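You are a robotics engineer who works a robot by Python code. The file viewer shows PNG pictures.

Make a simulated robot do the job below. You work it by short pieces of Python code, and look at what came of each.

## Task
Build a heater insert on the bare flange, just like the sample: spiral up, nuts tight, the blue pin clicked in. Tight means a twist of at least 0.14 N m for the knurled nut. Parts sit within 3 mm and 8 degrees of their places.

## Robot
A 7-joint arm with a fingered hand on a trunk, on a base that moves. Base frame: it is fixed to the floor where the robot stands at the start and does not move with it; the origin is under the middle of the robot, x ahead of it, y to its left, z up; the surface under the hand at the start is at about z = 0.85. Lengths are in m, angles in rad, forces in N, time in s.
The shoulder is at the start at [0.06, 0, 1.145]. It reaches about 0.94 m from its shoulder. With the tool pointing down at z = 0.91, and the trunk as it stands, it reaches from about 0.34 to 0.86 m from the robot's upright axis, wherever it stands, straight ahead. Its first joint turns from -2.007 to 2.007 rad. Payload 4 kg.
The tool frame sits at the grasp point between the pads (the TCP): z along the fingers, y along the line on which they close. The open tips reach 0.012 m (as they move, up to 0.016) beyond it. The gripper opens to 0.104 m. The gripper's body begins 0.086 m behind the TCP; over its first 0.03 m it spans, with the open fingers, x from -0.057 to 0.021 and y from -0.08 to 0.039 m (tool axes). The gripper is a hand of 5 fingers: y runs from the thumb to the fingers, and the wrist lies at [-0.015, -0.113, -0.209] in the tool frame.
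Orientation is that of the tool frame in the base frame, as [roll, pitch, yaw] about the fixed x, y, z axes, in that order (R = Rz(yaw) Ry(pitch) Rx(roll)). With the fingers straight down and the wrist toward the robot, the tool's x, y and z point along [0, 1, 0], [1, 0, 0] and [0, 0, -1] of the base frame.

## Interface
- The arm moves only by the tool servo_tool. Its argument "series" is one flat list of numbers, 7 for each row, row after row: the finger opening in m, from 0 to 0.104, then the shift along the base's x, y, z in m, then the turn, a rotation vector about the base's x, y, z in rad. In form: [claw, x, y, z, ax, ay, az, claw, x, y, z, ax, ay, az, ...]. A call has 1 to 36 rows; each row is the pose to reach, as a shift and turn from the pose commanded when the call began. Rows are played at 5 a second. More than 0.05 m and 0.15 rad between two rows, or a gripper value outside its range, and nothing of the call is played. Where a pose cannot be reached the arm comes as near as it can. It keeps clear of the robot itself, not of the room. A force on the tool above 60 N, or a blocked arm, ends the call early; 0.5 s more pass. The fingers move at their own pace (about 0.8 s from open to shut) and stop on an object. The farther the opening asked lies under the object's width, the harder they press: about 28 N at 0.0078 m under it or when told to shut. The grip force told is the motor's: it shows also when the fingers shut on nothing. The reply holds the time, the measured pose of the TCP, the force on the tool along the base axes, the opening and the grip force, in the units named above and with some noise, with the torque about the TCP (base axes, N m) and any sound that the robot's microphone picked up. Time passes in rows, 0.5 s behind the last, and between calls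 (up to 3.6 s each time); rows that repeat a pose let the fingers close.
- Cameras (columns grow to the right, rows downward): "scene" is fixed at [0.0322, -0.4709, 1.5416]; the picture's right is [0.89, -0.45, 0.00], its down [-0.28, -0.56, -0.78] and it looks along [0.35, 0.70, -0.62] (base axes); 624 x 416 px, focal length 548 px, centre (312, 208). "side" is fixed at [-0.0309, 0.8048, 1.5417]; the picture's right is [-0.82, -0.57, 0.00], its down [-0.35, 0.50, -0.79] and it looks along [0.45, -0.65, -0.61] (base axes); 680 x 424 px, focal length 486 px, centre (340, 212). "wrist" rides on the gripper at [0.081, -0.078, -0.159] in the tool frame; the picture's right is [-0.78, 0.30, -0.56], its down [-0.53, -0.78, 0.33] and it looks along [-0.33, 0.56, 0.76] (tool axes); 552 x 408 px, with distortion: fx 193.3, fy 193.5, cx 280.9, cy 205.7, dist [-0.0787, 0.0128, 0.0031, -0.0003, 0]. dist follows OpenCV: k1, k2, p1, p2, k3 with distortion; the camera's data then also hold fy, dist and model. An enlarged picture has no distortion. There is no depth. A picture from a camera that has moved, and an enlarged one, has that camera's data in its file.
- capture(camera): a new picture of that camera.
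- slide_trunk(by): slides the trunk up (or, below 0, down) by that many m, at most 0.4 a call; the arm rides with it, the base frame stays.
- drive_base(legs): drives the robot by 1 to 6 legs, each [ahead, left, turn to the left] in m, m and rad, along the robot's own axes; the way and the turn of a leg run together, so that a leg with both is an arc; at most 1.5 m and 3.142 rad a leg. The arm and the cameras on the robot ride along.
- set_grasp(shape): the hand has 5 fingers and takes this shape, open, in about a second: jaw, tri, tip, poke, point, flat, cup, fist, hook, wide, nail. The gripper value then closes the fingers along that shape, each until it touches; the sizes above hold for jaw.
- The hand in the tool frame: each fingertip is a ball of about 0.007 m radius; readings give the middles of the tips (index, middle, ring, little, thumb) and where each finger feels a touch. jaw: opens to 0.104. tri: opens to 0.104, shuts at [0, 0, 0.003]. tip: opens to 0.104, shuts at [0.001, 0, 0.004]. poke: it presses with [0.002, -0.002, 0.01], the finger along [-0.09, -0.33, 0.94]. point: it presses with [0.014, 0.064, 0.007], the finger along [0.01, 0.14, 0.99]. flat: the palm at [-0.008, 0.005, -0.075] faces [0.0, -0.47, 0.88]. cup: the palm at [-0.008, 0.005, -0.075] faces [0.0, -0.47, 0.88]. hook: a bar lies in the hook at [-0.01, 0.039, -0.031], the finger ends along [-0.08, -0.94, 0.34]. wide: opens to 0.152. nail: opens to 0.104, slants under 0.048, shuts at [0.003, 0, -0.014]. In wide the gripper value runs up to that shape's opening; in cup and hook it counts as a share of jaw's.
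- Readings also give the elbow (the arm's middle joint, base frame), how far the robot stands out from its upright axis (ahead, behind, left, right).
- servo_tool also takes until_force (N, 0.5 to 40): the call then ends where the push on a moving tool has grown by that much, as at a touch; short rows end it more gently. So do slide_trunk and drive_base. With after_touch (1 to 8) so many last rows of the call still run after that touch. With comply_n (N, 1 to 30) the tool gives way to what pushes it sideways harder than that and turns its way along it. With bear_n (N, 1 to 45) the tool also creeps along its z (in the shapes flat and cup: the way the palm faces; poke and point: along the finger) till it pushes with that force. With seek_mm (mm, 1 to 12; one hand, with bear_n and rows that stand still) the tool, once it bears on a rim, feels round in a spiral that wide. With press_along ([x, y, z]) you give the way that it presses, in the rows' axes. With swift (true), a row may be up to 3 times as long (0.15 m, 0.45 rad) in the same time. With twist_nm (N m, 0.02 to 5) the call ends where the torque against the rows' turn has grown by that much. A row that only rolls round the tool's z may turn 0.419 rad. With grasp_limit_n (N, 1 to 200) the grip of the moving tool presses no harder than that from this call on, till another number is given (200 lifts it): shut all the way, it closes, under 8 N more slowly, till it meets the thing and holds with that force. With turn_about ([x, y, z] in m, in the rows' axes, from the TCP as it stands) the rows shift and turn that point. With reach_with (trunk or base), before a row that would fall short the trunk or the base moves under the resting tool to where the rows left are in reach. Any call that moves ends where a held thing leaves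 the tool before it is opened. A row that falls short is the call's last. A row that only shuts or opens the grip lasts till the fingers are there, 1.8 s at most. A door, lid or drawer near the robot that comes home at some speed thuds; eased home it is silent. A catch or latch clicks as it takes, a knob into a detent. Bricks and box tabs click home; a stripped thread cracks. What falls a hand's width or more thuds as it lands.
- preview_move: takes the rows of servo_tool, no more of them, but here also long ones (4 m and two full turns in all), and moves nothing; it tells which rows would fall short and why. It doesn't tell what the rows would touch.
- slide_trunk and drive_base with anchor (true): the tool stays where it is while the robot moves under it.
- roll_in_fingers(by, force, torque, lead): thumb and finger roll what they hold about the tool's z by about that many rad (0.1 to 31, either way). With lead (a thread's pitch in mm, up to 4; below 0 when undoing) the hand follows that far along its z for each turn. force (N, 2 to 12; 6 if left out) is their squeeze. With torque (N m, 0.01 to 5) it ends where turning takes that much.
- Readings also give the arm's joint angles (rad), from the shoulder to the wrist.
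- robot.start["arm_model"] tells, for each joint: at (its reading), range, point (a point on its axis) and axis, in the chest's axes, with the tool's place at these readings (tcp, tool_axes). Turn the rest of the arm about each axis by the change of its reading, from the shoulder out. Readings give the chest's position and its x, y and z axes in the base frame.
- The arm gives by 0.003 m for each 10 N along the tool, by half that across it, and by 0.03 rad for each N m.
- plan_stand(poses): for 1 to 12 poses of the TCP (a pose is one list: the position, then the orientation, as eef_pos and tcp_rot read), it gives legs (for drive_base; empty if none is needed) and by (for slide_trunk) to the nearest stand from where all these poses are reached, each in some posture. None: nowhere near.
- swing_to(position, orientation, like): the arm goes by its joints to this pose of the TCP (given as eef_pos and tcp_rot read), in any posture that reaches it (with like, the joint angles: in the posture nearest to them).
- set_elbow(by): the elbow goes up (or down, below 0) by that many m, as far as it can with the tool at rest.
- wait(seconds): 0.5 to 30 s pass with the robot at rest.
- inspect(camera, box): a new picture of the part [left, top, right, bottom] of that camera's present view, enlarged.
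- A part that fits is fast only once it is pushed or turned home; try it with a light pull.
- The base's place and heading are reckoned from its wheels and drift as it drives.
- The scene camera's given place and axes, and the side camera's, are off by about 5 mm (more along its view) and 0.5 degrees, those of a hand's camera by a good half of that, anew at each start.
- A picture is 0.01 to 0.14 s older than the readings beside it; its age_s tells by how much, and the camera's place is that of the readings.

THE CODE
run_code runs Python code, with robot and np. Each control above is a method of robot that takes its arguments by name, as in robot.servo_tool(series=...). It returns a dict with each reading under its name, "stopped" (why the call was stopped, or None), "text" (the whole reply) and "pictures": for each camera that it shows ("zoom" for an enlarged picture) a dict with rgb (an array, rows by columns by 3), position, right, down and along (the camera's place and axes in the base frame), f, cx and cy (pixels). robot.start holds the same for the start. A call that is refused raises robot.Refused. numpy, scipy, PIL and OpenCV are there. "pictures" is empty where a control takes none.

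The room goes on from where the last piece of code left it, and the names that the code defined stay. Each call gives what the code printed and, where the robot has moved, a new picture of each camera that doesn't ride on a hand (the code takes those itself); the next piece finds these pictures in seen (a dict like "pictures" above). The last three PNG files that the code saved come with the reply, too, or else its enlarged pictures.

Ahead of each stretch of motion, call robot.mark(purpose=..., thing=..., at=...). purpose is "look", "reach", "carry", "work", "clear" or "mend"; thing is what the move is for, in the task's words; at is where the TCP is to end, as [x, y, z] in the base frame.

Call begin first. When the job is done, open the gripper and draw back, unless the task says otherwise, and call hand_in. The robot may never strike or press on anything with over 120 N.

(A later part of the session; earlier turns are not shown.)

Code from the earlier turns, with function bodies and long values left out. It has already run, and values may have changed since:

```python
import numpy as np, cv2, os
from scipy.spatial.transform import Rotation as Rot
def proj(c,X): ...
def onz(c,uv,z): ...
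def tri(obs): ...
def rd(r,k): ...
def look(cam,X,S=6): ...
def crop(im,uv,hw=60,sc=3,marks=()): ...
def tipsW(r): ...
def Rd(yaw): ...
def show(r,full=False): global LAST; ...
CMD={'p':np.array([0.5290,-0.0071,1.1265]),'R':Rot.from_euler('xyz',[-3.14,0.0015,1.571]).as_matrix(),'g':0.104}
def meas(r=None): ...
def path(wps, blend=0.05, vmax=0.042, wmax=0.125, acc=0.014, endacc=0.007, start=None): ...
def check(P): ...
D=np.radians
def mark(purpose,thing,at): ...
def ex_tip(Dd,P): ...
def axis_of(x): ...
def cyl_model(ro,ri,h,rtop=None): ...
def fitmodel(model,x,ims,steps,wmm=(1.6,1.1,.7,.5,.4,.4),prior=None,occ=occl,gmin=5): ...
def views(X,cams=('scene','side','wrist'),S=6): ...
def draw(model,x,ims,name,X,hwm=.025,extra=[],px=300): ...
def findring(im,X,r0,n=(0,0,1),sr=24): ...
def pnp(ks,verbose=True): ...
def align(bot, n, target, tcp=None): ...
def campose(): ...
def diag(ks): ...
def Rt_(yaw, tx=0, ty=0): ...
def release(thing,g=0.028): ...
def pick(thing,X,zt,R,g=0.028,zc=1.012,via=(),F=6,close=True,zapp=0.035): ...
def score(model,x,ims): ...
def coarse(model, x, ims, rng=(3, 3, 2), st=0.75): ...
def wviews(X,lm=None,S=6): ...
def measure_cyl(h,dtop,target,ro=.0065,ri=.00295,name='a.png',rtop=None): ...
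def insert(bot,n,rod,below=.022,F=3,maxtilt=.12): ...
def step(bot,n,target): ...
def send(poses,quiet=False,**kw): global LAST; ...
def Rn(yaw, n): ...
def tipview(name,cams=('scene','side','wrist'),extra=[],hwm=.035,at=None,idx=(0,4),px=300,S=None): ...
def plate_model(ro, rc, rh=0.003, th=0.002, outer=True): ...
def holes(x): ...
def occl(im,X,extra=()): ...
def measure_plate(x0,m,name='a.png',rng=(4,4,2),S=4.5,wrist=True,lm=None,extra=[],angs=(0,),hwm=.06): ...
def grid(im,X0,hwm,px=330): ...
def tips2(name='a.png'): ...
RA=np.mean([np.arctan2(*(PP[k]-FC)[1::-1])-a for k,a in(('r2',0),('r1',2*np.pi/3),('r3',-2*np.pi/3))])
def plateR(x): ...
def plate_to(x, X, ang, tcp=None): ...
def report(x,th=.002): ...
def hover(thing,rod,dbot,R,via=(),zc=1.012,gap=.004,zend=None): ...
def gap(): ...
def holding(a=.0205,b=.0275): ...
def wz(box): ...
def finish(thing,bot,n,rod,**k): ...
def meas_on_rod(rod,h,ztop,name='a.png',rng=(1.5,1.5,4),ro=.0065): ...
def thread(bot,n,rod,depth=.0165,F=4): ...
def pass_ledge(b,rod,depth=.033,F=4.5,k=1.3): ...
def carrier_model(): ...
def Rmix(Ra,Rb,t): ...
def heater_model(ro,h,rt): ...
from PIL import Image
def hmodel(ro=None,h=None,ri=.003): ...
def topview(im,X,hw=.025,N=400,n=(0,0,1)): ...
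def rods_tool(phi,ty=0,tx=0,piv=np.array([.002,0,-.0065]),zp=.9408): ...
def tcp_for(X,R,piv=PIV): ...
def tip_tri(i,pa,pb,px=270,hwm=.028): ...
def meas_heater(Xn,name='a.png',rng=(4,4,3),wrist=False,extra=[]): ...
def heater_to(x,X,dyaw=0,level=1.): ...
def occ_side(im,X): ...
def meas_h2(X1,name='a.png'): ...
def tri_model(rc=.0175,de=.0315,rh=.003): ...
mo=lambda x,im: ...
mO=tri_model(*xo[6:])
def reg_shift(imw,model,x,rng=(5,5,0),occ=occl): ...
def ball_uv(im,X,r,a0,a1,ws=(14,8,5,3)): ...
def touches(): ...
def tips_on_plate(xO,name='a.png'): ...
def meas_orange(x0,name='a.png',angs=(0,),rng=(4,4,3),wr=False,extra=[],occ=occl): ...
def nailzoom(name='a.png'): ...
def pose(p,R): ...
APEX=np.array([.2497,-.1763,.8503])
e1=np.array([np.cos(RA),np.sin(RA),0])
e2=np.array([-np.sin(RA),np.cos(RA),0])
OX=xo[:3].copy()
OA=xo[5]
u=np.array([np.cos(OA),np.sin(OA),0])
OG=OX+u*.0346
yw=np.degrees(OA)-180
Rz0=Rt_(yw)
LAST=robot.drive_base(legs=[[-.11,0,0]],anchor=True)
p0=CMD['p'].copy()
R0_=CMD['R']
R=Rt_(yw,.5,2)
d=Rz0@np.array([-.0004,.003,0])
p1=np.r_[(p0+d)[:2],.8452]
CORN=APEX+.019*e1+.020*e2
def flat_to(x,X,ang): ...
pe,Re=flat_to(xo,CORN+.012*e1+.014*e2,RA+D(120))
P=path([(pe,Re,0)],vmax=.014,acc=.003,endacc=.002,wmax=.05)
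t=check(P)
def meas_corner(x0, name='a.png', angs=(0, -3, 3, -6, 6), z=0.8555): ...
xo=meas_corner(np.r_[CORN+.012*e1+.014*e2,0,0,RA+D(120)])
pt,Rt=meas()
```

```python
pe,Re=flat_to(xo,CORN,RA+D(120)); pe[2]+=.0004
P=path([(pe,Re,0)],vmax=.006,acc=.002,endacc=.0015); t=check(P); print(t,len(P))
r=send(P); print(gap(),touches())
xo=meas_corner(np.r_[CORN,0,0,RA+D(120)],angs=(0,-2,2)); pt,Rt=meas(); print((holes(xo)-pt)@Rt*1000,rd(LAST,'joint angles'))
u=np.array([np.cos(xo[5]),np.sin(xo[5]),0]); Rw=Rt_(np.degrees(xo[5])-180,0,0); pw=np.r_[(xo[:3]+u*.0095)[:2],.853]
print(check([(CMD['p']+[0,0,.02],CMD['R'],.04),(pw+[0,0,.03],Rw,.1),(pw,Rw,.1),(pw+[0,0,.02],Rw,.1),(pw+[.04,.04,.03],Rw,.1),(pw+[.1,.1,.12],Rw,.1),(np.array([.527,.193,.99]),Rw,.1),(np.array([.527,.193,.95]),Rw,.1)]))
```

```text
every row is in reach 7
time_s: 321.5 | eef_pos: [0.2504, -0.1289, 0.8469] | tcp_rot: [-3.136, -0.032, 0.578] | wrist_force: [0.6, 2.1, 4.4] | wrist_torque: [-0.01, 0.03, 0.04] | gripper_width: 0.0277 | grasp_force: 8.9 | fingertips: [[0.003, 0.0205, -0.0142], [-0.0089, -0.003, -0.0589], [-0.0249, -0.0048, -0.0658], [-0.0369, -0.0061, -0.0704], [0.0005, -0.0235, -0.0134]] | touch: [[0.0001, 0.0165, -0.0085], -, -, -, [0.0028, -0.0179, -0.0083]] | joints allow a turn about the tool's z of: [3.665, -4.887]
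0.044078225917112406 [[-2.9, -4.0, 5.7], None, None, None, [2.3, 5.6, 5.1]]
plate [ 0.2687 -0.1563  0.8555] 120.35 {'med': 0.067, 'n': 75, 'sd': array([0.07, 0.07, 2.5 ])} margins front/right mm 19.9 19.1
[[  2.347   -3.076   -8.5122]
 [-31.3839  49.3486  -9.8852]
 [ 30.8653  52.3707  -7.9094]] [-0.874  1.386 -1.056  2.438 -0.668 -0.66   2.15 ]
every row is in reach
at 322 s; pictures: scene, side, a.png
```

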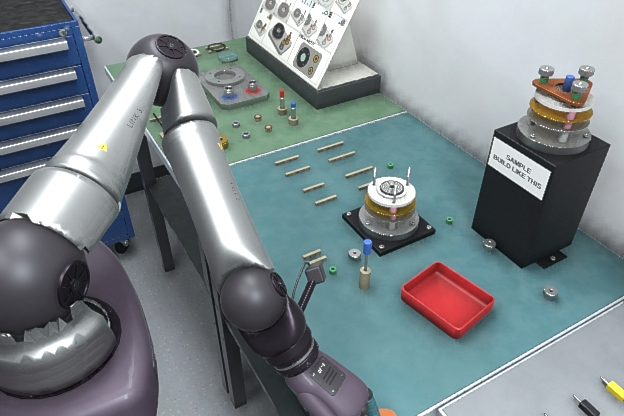

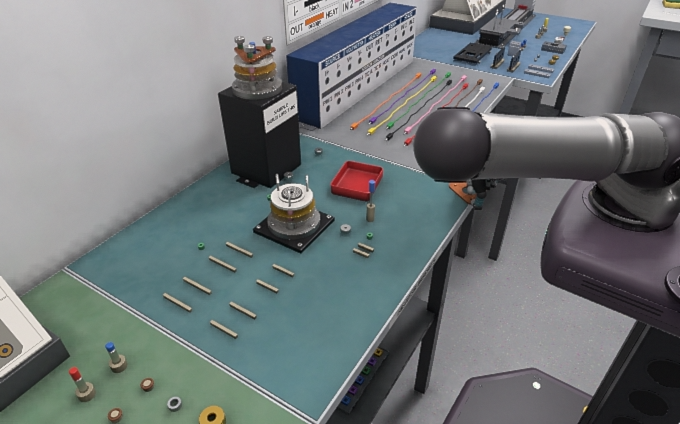

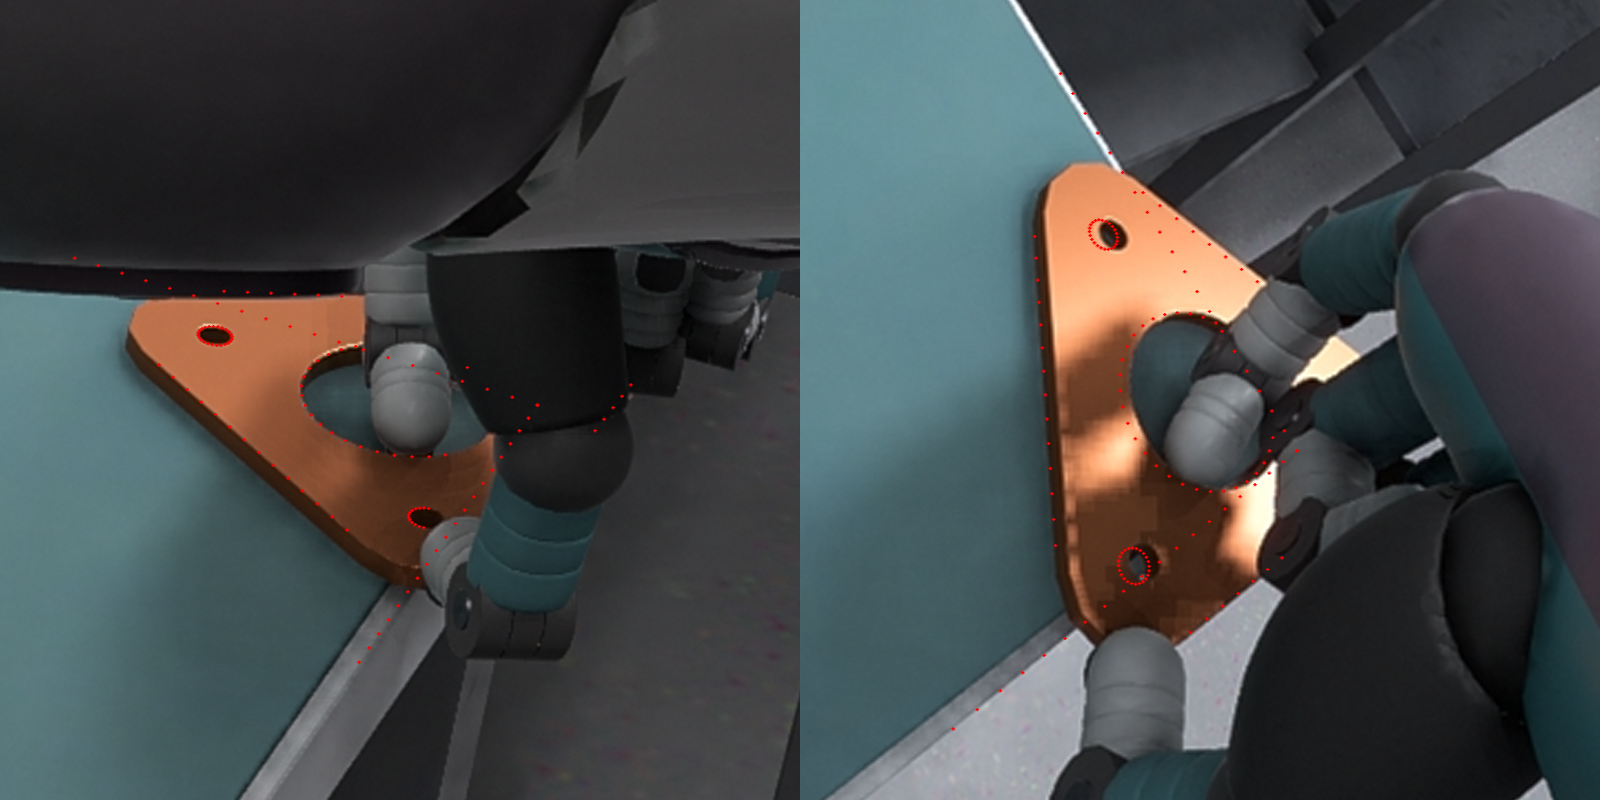

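```python
pe,Re=flat_to(xo,xo[:3]-.0008*e1+.0006*e2,xo[5]+D(3.5)); pe[2]+=.0004
p0=CMD['p'].copy(); R0_=CMD['R']
r=send([(p0+(pe-p0)*f,Rmix(R0_,Re,f),g) for f,g in((.4,0),(.85,0),(1,0),(1,.038))]); print(gap(),touches())
xo=meas_corner(xo+[0,0,0,0,0,D(3)],angs=(0,-2,2))
```

```text
time_s: 323.5 | eef_pos: [0.2457, -0.1298, 0.8453] | tcp_rot: [-3.135, -0.036, 0.645] | wrist_force: [-0.5, -0.2, 1.0] | wrist_torque: [-0.02, -0.05, 0.01] | gripper_width: 0.0381 | grasp_force: 0.0 | fingertips: [[0.0028, 0.026, -0.0139], [-0.0091, -0.0036, -0.0481], [-0.0254, -0.0069, -0.0577], [-0.0361, -0.0089, -0.0644], [0.0008, -0.0268, -0.0148]] | joints allow a turn about the tool's z of: [3.665, -4.887]
0.05284552961225765 None
plate [ 0.2673 -0.1563  0.8555] 123.08 {'med': 0.089, 'n': 44, 'sd': array([0.11, 0.11, 4.19])} margins front/right mm 18.5 19.1
at 323 s; pictures: scene, side, a.png
```

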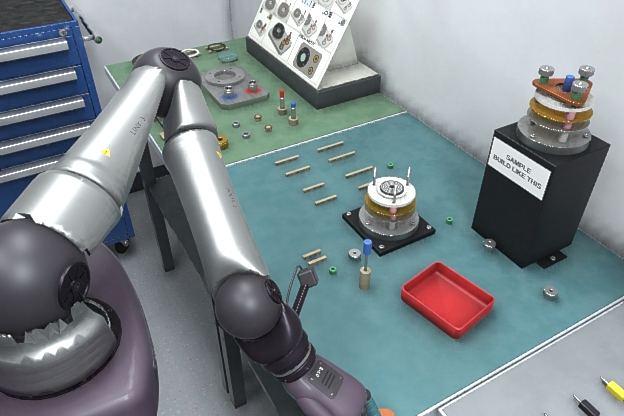

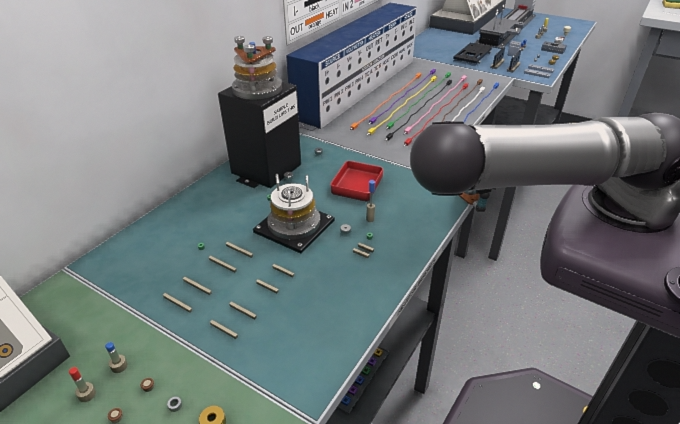

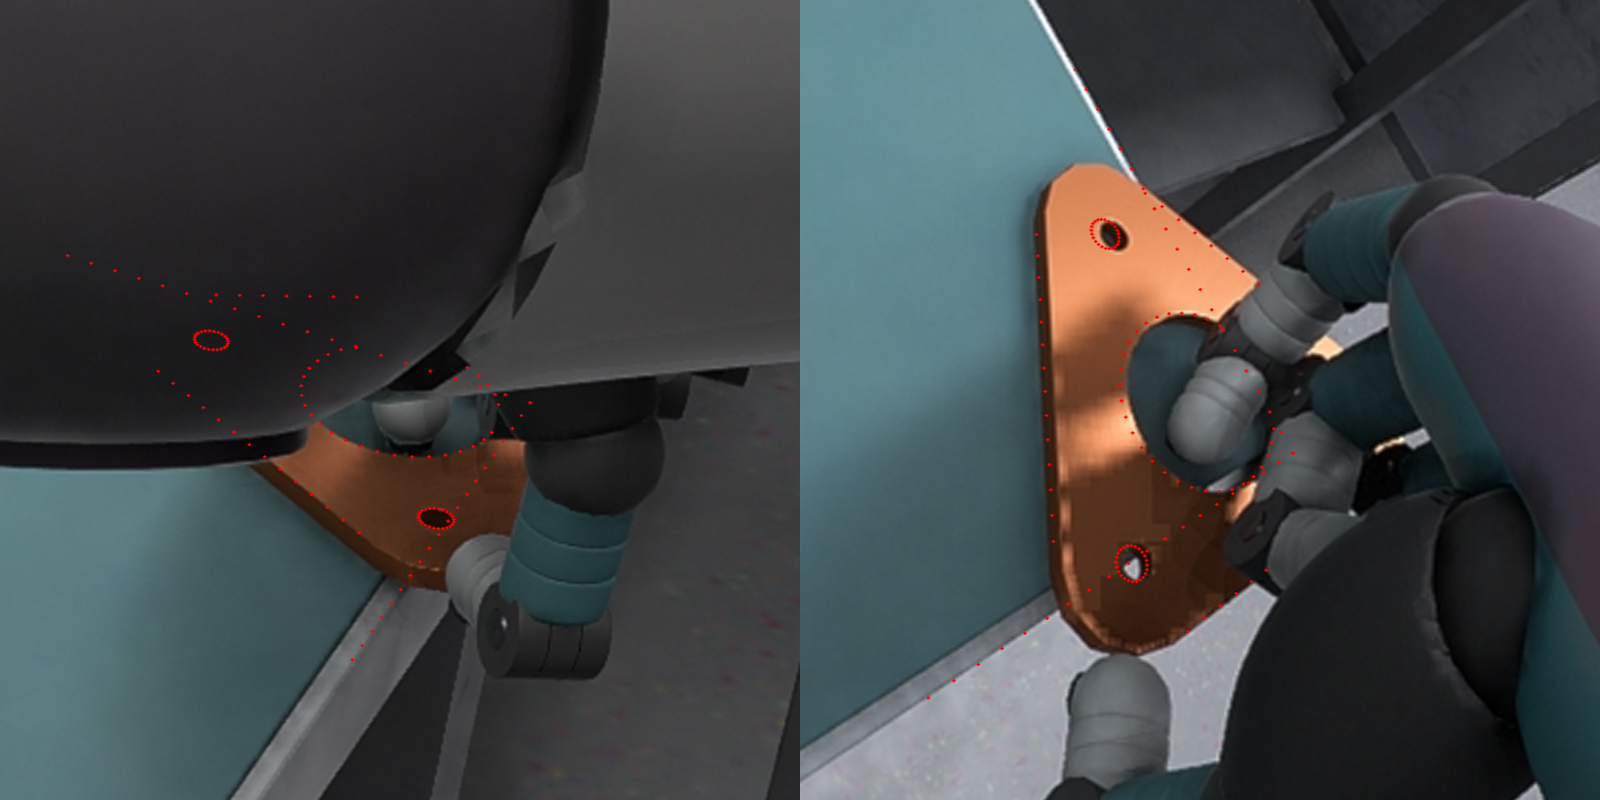

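```python
OX=xo[:3].copy(); OA=xo[5]; u=np.array([np.cos(OA),np.sin(OA),0]); OG=OX+u*.0095
yw=np.degrees(OA)-180; Rz0=Rt_(yw); Rw=Rt_(yw,-.3,0); pw=np.r_[OG[:2],.882]+Rz0@np.array([0,.001,0])
p0=CMD['p'].copy(); R0_=CMD['R']; mark('reach','orange triangle plate',np.r_[pw[:2],.855])
r=send([(p0+[0,0,.003],R0_,.038),(p0+[0,0,.011],R0_,.038),(p0+[0,0,.022]+(pw-p0)*[.15,.15,0],Rmix(R0_,Rw,.2),.04),(p0+[0,0,.032]+(pw-p0)*[.5,.5,0],Rmix(R0_,Rw,.6),.044),(pw+(p0-pw)*[.15,.15,0],Rw,.047),(pw,Rw,.06),(pw,Rw,.1)],quiet=True,grasp_limit_n=16)
LAST=robot.set_grasp(shape='tri'); CMD['g']=.104; show(LAST)
r=send([(pw-[0,0,dz],Rw,.098) for dz in(.003,.008,.0115,.013,.013)])
def tri_tips(name='a.png',xO=None):
    T=tipsW(LAST); xO=np.r_[OX,0,0,OA] if xO is None else xO
    imw=look('wrist',(T[4]*2+T[0]+T[1])/4,S=2.2); dsh=reg_shift(imw,mO,xO,occ=occl); cs_=[]
    for i,r_,a0,a1 in((4,.0078,120,230),(0,.0064,80,220),(1,.0064,50,200)):
        uv,e,c_=ball_uv(imw,T[i]+dsh,r_,a0,a1,ws=(8,5,4,3)); cs_.append(c_); print(i,round(e,2),np.round((onz(imw.c,uv,T[i][2]+dsh[2])-dsh-xO[:3])@Rz0*1000,2),'reading',np.round((T[i]-xO[:3])@Rz0*1000,2))
    Xc=(T[4]*2+T[0]+T[1])/4; hw=imw.c['f']*.08/np.linalg.norm(imw.c['p']-Xc)
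    ed=np.vstack([APEX+np.outer(np.linspace(0,.09,20),e) for e in(e1,e2)])
    Image.fromarray(crop(imw,proj(imw.c,Xc),hw,450/hw,[proj(imw.c,mO(xO,imw)[0]+dsh),proj(imw.c,ed+dsh)]+cs_)).save(name)
tri_tips(); tips2('b.png')
```

```text
time_s: 326.6 | eef_pos: [0.2634, -0.1498, 0.8812] | tcp_rot: [3.136, -0.001, 0.579] | wrist_force: [0.5, 0.6, 0.1] | wrist_torque: [-0.01, -0.02, 0.01] | gripper_width: 0.0992 | grasp_force: 0.1 | fingertips: [[0.0079, 0.0576, 0.0032], [-0.009, 0.056, 0.0049], [-0.0243, -0.0065, -0.0562], [-0.0354, -0.0076, -0.063], [0.0, -0.0589, 0.0011]]
time_s: 327.8 | eef_pos: [0.2642, -0.1496, 0.8686] | tcp_rot: [3.135, -0.002, 0.578] | wrist_force: [-0.4, -0.6, 1.0] | wrist_torque: [-0.05, -0.01, 0.01] | gripper_width: 0.0964 | grasp_force: 0.1 | fingertips: [[0.0093, 0.0546, 0.0042], [-0.008, 0.0562, 0.0036], [-0.0251, -0.0065, -0.0558], [-0.0371, -0.0084, -0.0625], [-0.0005, -0.0572, 0.0026]] | joints allow a turn about the tool's z of: [3.491, -5.76]
apparent shift mm [ 0.31 -1.8  -0.56] {'med': 0.135, 'n': 126, 'sd': array([0.05, 0.16, 0.22])}
4 0.22 [ -0.73 -63.9  -10.12] reading [  0.53 -64.52 -10.12]
0 0.96 [10.42 42.17 -9.28] reading [10.4  47.29 -9.28]
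1 0.17 [-8.43 47.59 -9.85] reading [-6.9  48.89 -9.85]
at 328 s; pictures: scene, side, a.png, b.png
```

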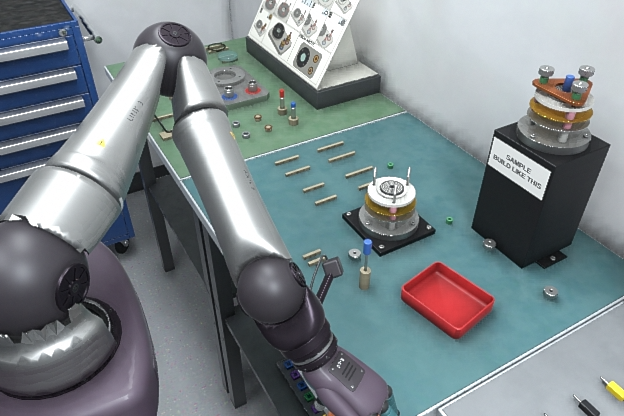

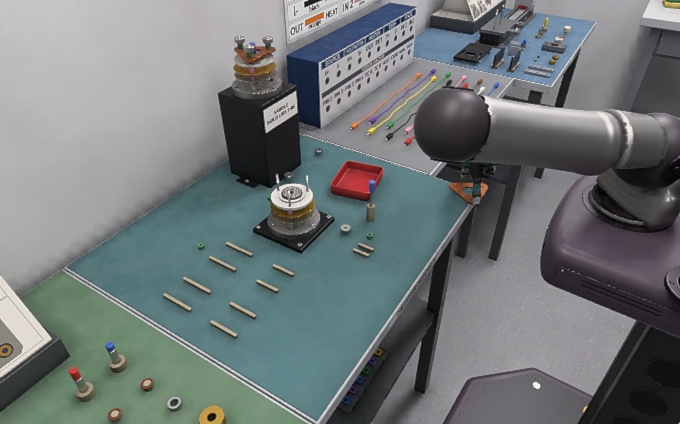

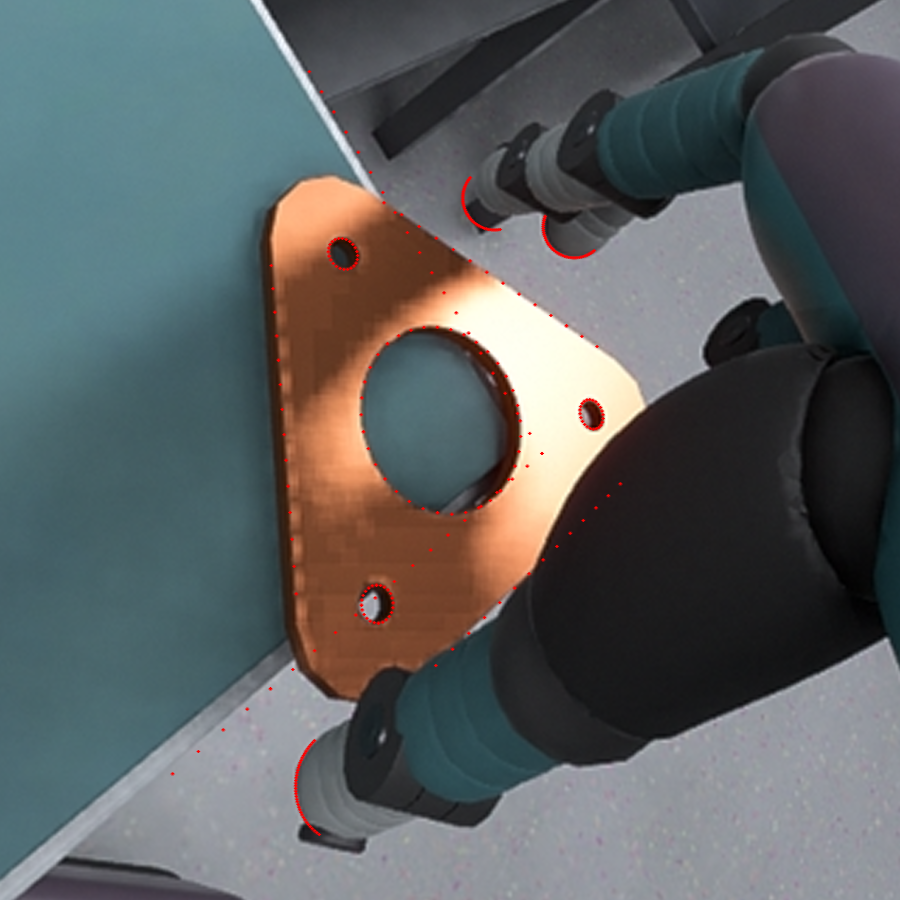

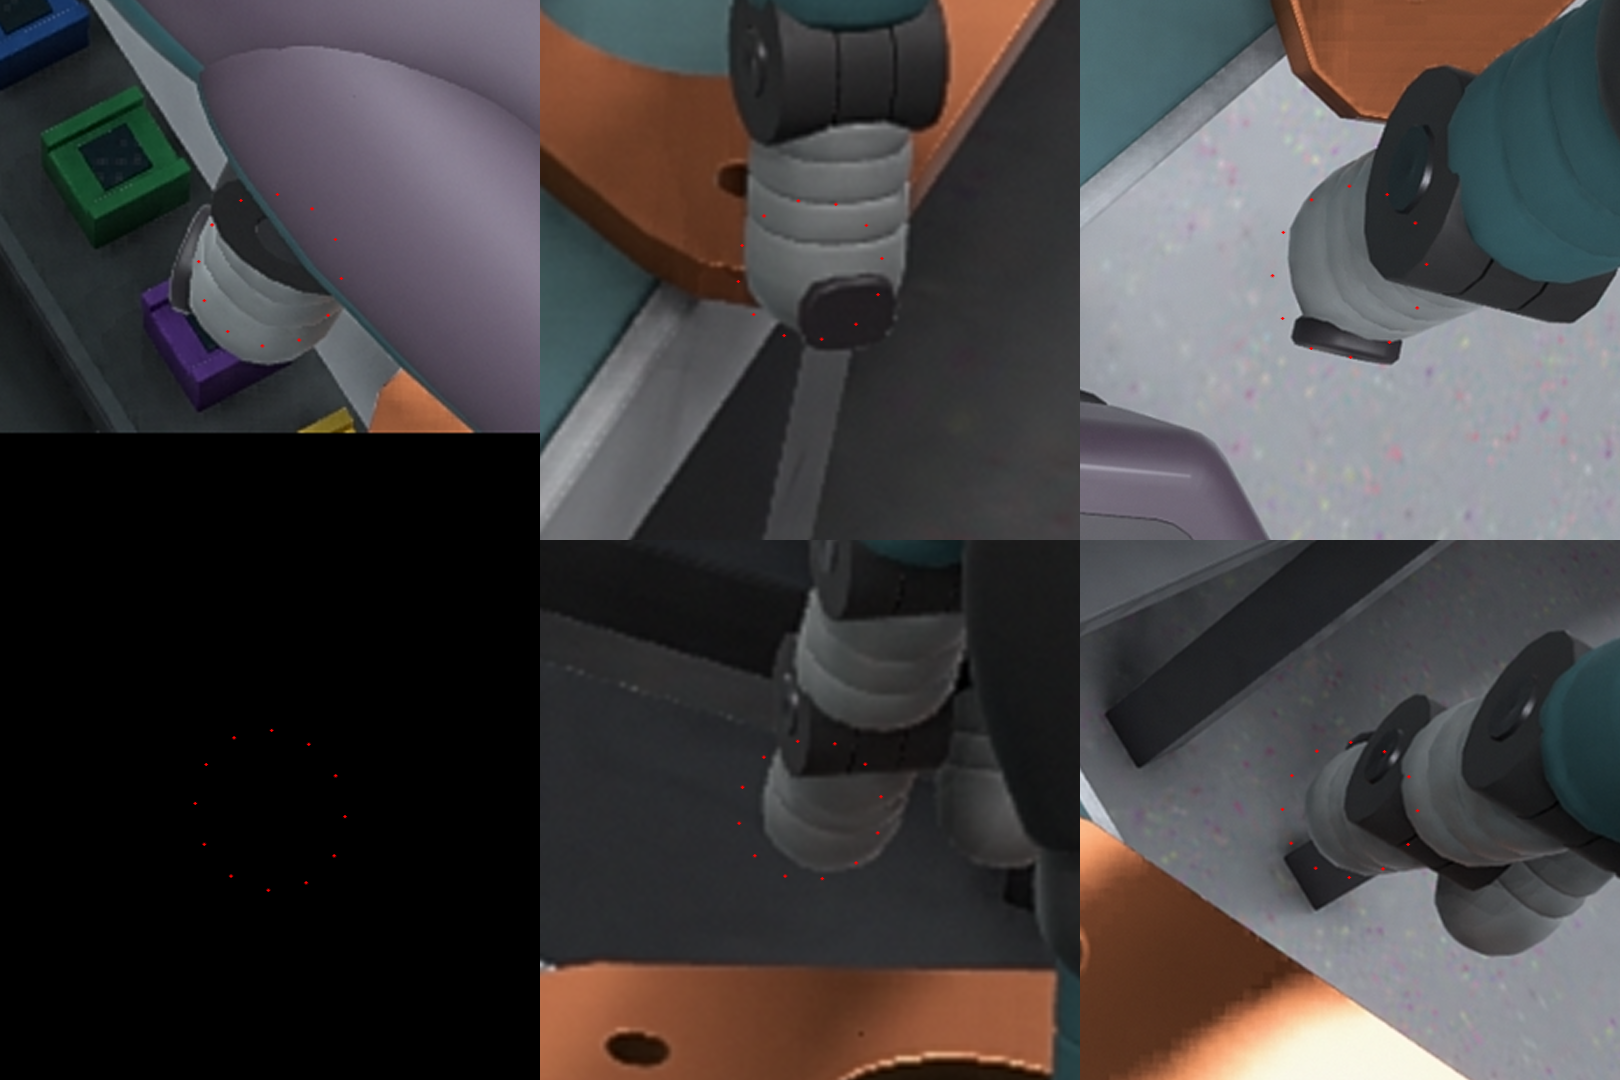

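```python
th=tip_tri(4,(274,279),(826-540,262)); print('thumb',np.round((th-OX)@Rz0*1000,2))
T=tipsW(LAST); imw=look('wrist',(T[4]*2+T[0]+T[1])/4,S=2.2); dsh=reg_shift(imw,mO,np.r_[OX,0,0,OA]); cw=dict(imw.c); cw['p']=cw['p']-dsh
im=look('side',T[0]); hw=im.c['f']*.028/np.linalg.norm(im.c['p']-T[0]); uv2=proj(im.c,T[0])+(np.array([831-540,805-540])-270)*hw/270
i2=look('wrist',T[0]); hw2=i2.c['f']*.028/np.linalg.norm(i2.c['p']-T[0]); c2=dict(i2.c); c2['p']=c2['p']-dsh; uv=proj(i2.c,T[0])+(np.array([1369-1080,808-540])-270)*hw2/270
ix,e=tri([(c2,uv),(im.c,uv2)]); print('index',np.round((ix-OX)@Rz0*1000,2),e)
```

```text
4 real [ 0.2319 -0.1034  0.8662] minus reading mm [-0.66 -1.45  0.62] [0.35 0.35]
thumb [ -0.81 -63.66 -10.75]
apparent shift mm [ 0.3  -1.81 -0.58] {'med': 0.133, 'n': 125, 'sd': array([0.05, 0.16, 0.23])}
index [ 8.57 47.87 -9.35] [np.float64(0.00036172512638477257), np.float64(0.0003617251263847942)]
at 328 s; pictures: 1186_zoom.png, 1187_zoom.png, 1188_zoom.png
```

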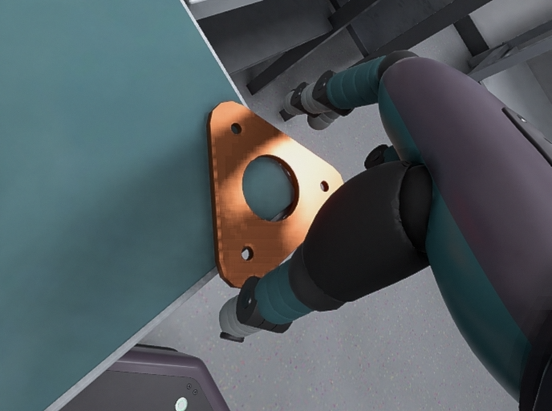

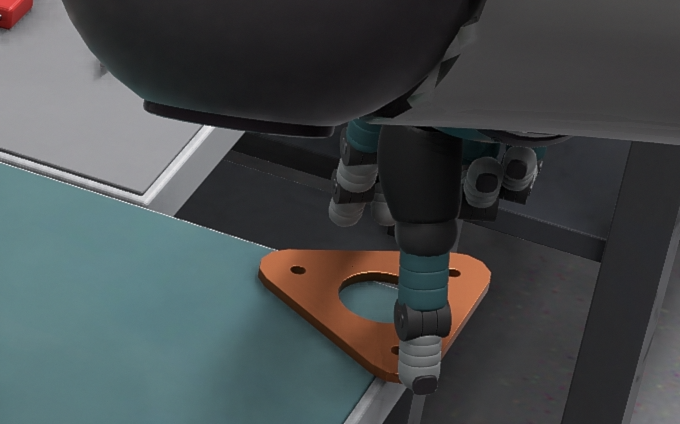

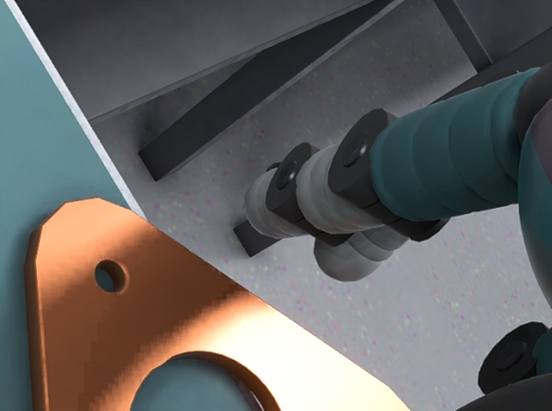

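```python
p0=CMD['p'].copy(); R0_=CMD['R']; R=Rt_(yw,-.9,0); d=Rz0@np.array([.0005,-.0021,0])
r=send([(p0+d*f-[0,0,dz],Rmix(R0_,R,f),.096) for f,dz in((.6,.001),(1,.0035),(1,.007),(1,.010),(1,.012),(1,.0133),(1,.0133))],until_force=3.5)
print(touches())
if not r['stopped']:
    r=send([(CMD['p'],R,g) for g in(.090,0,0,0,0)],grasp_limit_n=16); print(gap(),touches())
xo=meas_corner(xo,angs=(0,-2,2)); pt,Rt=meas(); print((holes(xo)-pt)@Rt*1000); tips2('b.png')
```

```text
time_s: 329.4 | eef_pos: [0.2626, -0.1487, 0.8551] | tcp_rot: [3.125, 0.003, 0.581] | wrist_force: [0.9, 0.1, -0.7] | wrist_torque: [0.0, 0.03, -0.02] | gripper_width: 0.0949 | grasp_force: 0.1 | fingertips: [[0.0088, 0.0538, 0.0047], [-0.0081, 0.0549, 0.004], [-0.0251, -0.0065, -0.0558], [-0.0371, -0.0084, -0.0625], [-0.0002, -0.0551, 0.0023]] | joints allow a turn about the tool's z of: [3.491, -5.236]
None
time_s: 331.2 | eef_pos: [0.262, -0.1486, 0.8553] | tcp_rot: [3.119, 0.003, 0.578] | wrist_force: [0.3, -1.3, 0.9] | mean force: [0.0, -0.43, 0.86] | wrist_torque: [-0.05, -0.09, -0.02] | gripper_width: 0.0889 | grasp_force: 16.0 | fingertips: [[0.0081, 0.049, 0.0061], [-0.0079, 0.0482, 0.0039], [-0.0257, -0.0057, -0.064], [-0.0373, -0.0064, -0.0701], [0.0004, -0.0464, 0.0034]] | touch: [[0.0101, 0.0429, 0.0011], [-0.008, 0.0423, 0.0039], -, -, [0.0009, -0.0417, 0.0027]] | joints allow a turn about the tool's z of: [3.491, -5.236]
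0.09574831591208276 [[2.0, -6.1, -5.0], [-0.1, -5.9, 0.0], None, None, [0.5, 4.7, -0.7]]
plate [ 0.2677 -0.1567  0.8555] 121.98 {'med': 0.081, 'n': 83, 'sd': array([0.06, 0.07, 2.22])} margins front/right mm 18.9 18.7
[[  1.0673 -26.0224  -0.7913]
 [-31.1792  27.3299   0.5111]
 [ 31.162   28.5761   0.3522]]
at 331 s; pictures: scene, side, a.png, b.png
```

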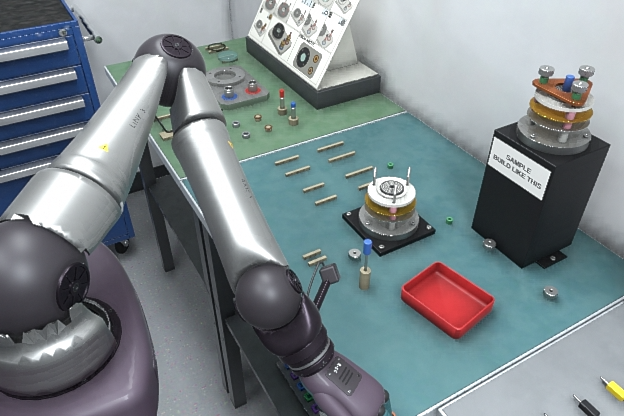

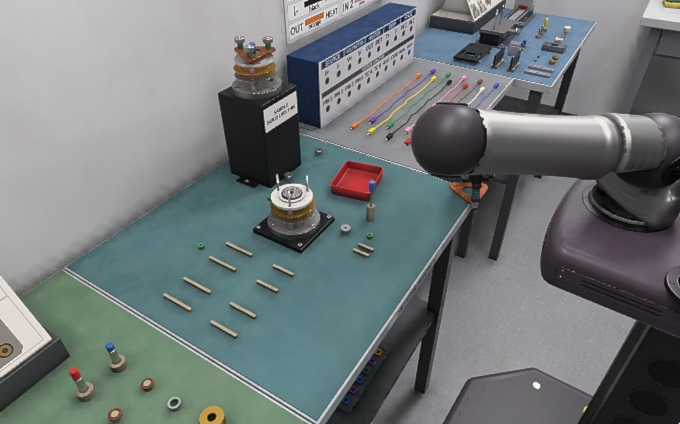

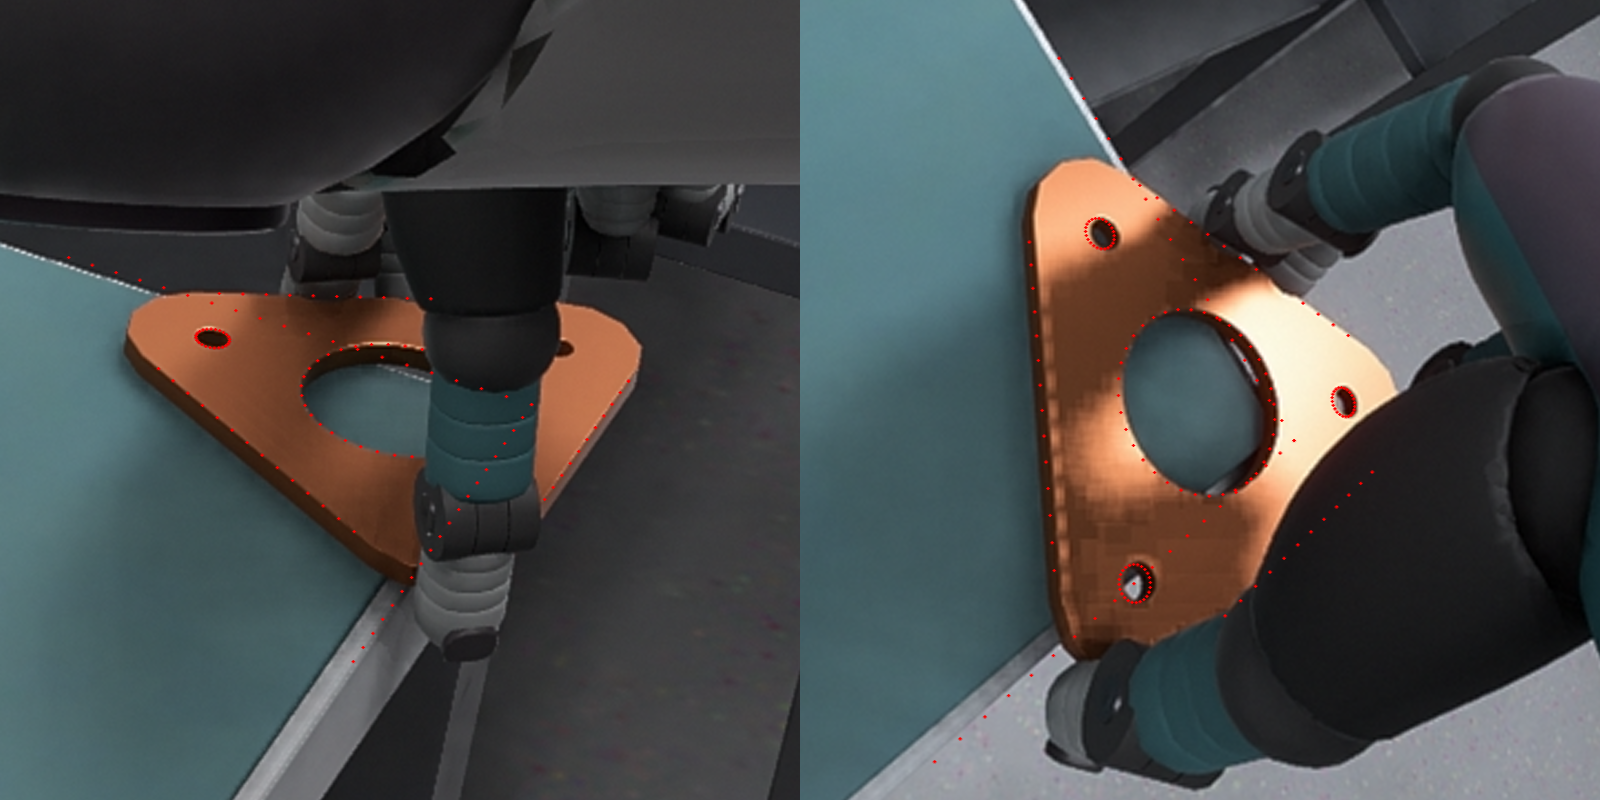

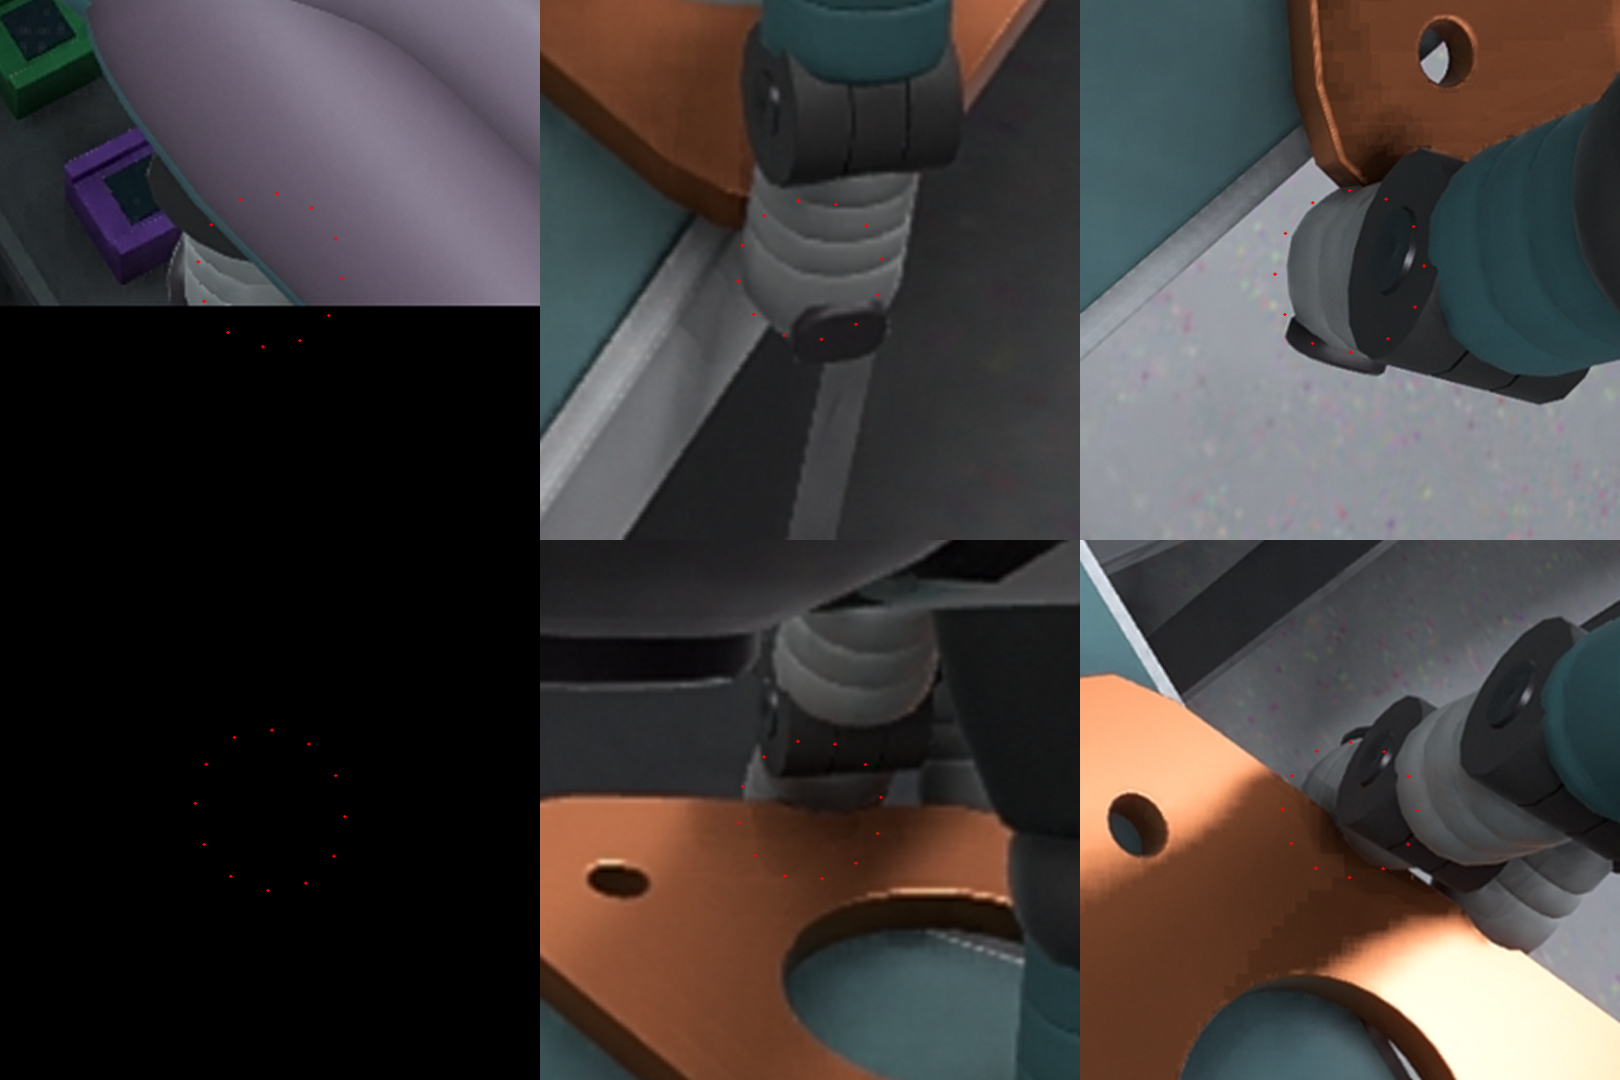

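```python
p1=CMD['p'].copy(); R=CMD['R']; mark('carry','orange triangle plate',[.527,.193,.947])
r=send([(p1+[0,0,dz],R,0) for dz in(.001,.0025,.004,.0055,.006,.006,.006)]); print(gap(),touches())
def meas_sw(x0,name='a.png',cams=('side',),rng=(3,3,4),extra=[]):
    ims=views(x0[:3],cams=cams,S=5.5); x=coarse(mO,np.array(x0,float),ims,rng,1.)
    x,info=fitmodel(mO,x,ims,[1e-3]*3+[.025]*3,wmm=(2.,1.5,1.,.7,.5,.4),prior=.3); print('plate',x[:3],'tilt',np.round(np.degrees(x[3:5]),2),round(np.degrees(x[5]),2),info)
    draw(mO,x,ims+[look('wrist',x[:3],S=2.2)],name,x[:3],hwm=.07,px=320,extra=extra); return x
x1=meas_sw(xo+[0,0,.005,0,0,0],rng=(0,0,4)); pt,Rt=meas(); print((holes(x1)-pt)@Rt*1000)
```

```text
time_s: 332.7 | eef_pos: [0.2635, -0.1486, 0.8605] | tcp_rot: [3.125, 0.004, 0.577] | wrist_force: [-1.0, -0.2, -1.9] | mean force: [-0.19, 0.16, -1.74] | wrist_torque: [0.0, -0.02, 0.0] | gripper_width: 0.0888 | grasp_force: 16.1 | fingertips: [[0.0098, 0.0492, 0.0062], [-0.0079, 0.0482, 0.0039], [-0.0252, -0.0038, -0.0661], [-0.0373, -0.0064, -0.0701], [-0.0001, -0.0471, 0.0036]] | touch: [[0.009, 0.0427, 0.0031], [-0.0086, 0.0429, 0.0039], -, -, [0.001, -0.0427, 0.0023]] | joints allow a turn about the tool's z of: [3.491, -5.76]
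0.09684244937009803 [[-0.8, -6.5, -3.1], [-0.7, -5.3, 0.0], None, None, [1.1, 4.4, -1.3]]
plate [ 0.2684 -0.1567  0.8595] tilt [3.22 1.34] 122.21 {'med': 0.088, 'n': 89, 'sd': array([0.12, 0.36, 0.26, 3.04, 2.43, 3.27])}
[[  0.2894 -26.5062   0.1862]
 [-31.6889  27.0222  -0.1174]
 [ 30.56    27.913    3.3866]]
at 333 s; pictures: scene, side, a.png
```

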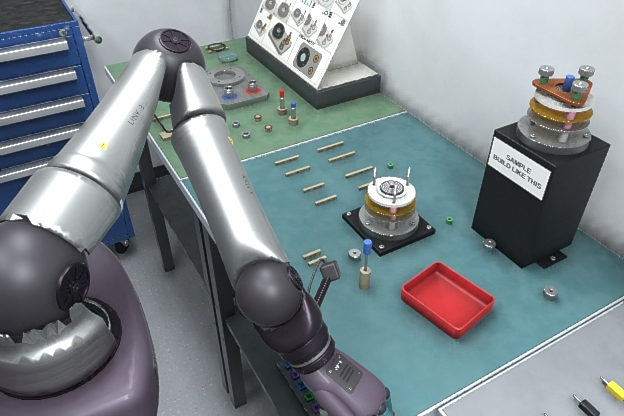

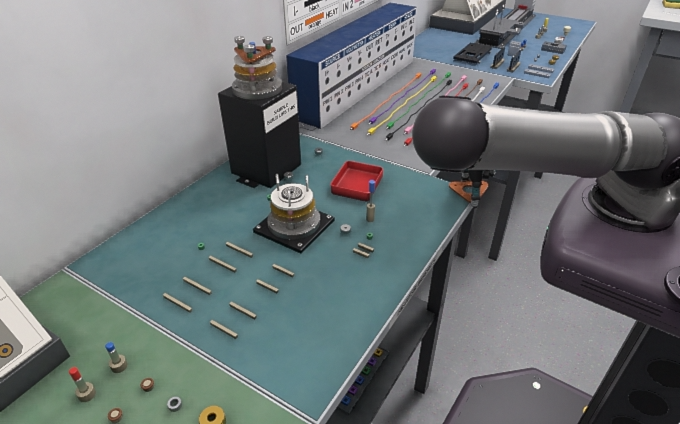

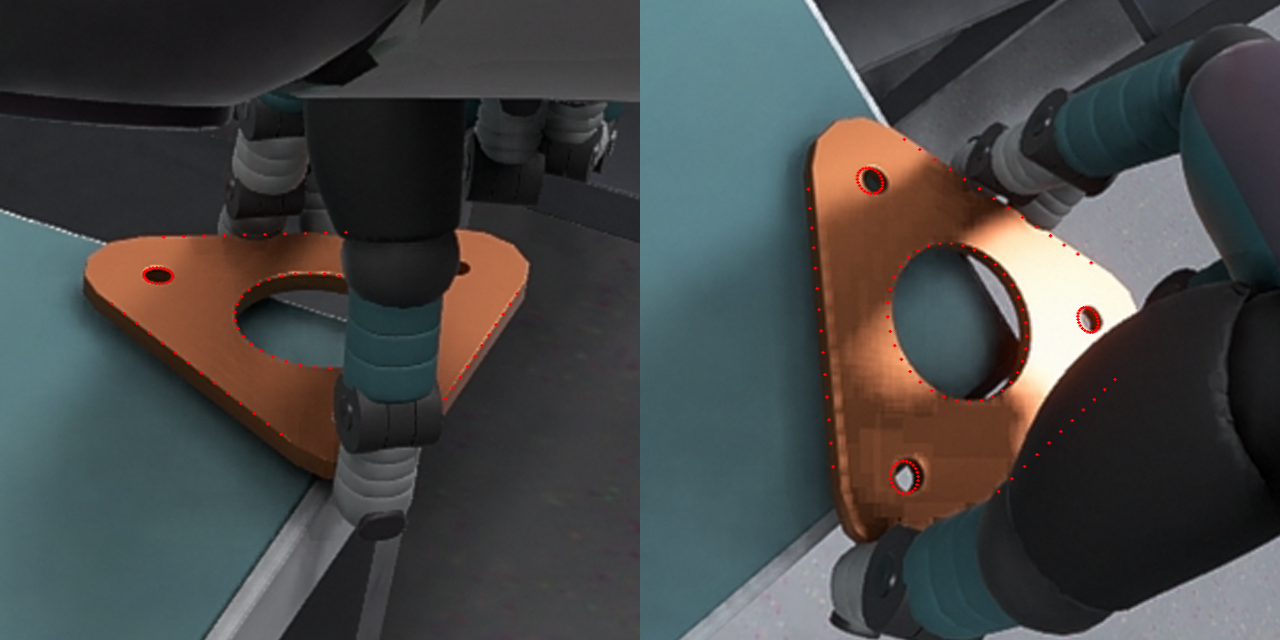

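```python
p0=CMD['p'].copy(); R=CMD['R']
P=path([(p0+[0,0,.012],R,0),(p0+[.05,.055,.016],R,0)],blend=[.006],vmax=.014,acc=.002,endacc=.003); print(check(P),len(P)); print(np.round([p[0]-p0 for p in P[:6]],4))
r=send(P); print(gap(),touches())
x1=meas_sw(x1+np.r_[CMD['p']-p0,0,0,0],cams=('scene','side'),rng=(3,3,3)); pt,Rt=meas(); print((holes(x1)-pt)@Rt*1000)
```

```text
every row is in reach 12
[[0.     0.     0.0012]
 [0.     0.     0.0043]
 [0.0004 0.0004 0.0092]
 [0.0042 0.0046 0.0123]
 [0.01   0.011  0.0128]
 [0.0171 0.0188 0.0134]]
time_s: 335.4 | eef_pos: [0.3123, -0.0935, 0.8781] | tcp_rot: [3.125, 0.004, 0.577] | wrist_force: [0.6, -0.6, -1.7] | wrist_torque: [0.02, 0.0, 0.02] | gripper_width: 0.0881 | grasp_force: 15.8 | fingertips: [[0.0098, 0.0492, 0.0062], [-0.009, 0.048, 0.0046], [-0.0252, -0.0038, -0.0661], [-0.0373, -0.0064, -0.0701], [0.0008, -0.0453, 0.0043]] | touch: [[0.009, 0.0428, 0.0034], [-0.0095, 0.0427, 0.0043], -, -, [0.0002, -0.0414, 0.0027]] | joints allow a turn about the tool's z of: [0.0, -5.934]
0.09494661658005513 [[-0.8, -6.4, -2.8], [-0.5, -5.3, -0.3], None, None, [-0.6, 3.9, -1.6]]
plate [ 0.3173 -0.1017  0.8765] tilt [3.79 1.37] 121.58 {'med': 0.092, 'n': 184, 'sd': array([0.04, 0.05, 0.05, 2.05, 1.96, 1.67])}
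[[  0.6585 -26.3967   0.6965]
 [-31.9032  26.7785   0.336 ]
 [ 30.299   28.3371   4.3918]]
at 335 s; pictures: scene, side, a.png
```

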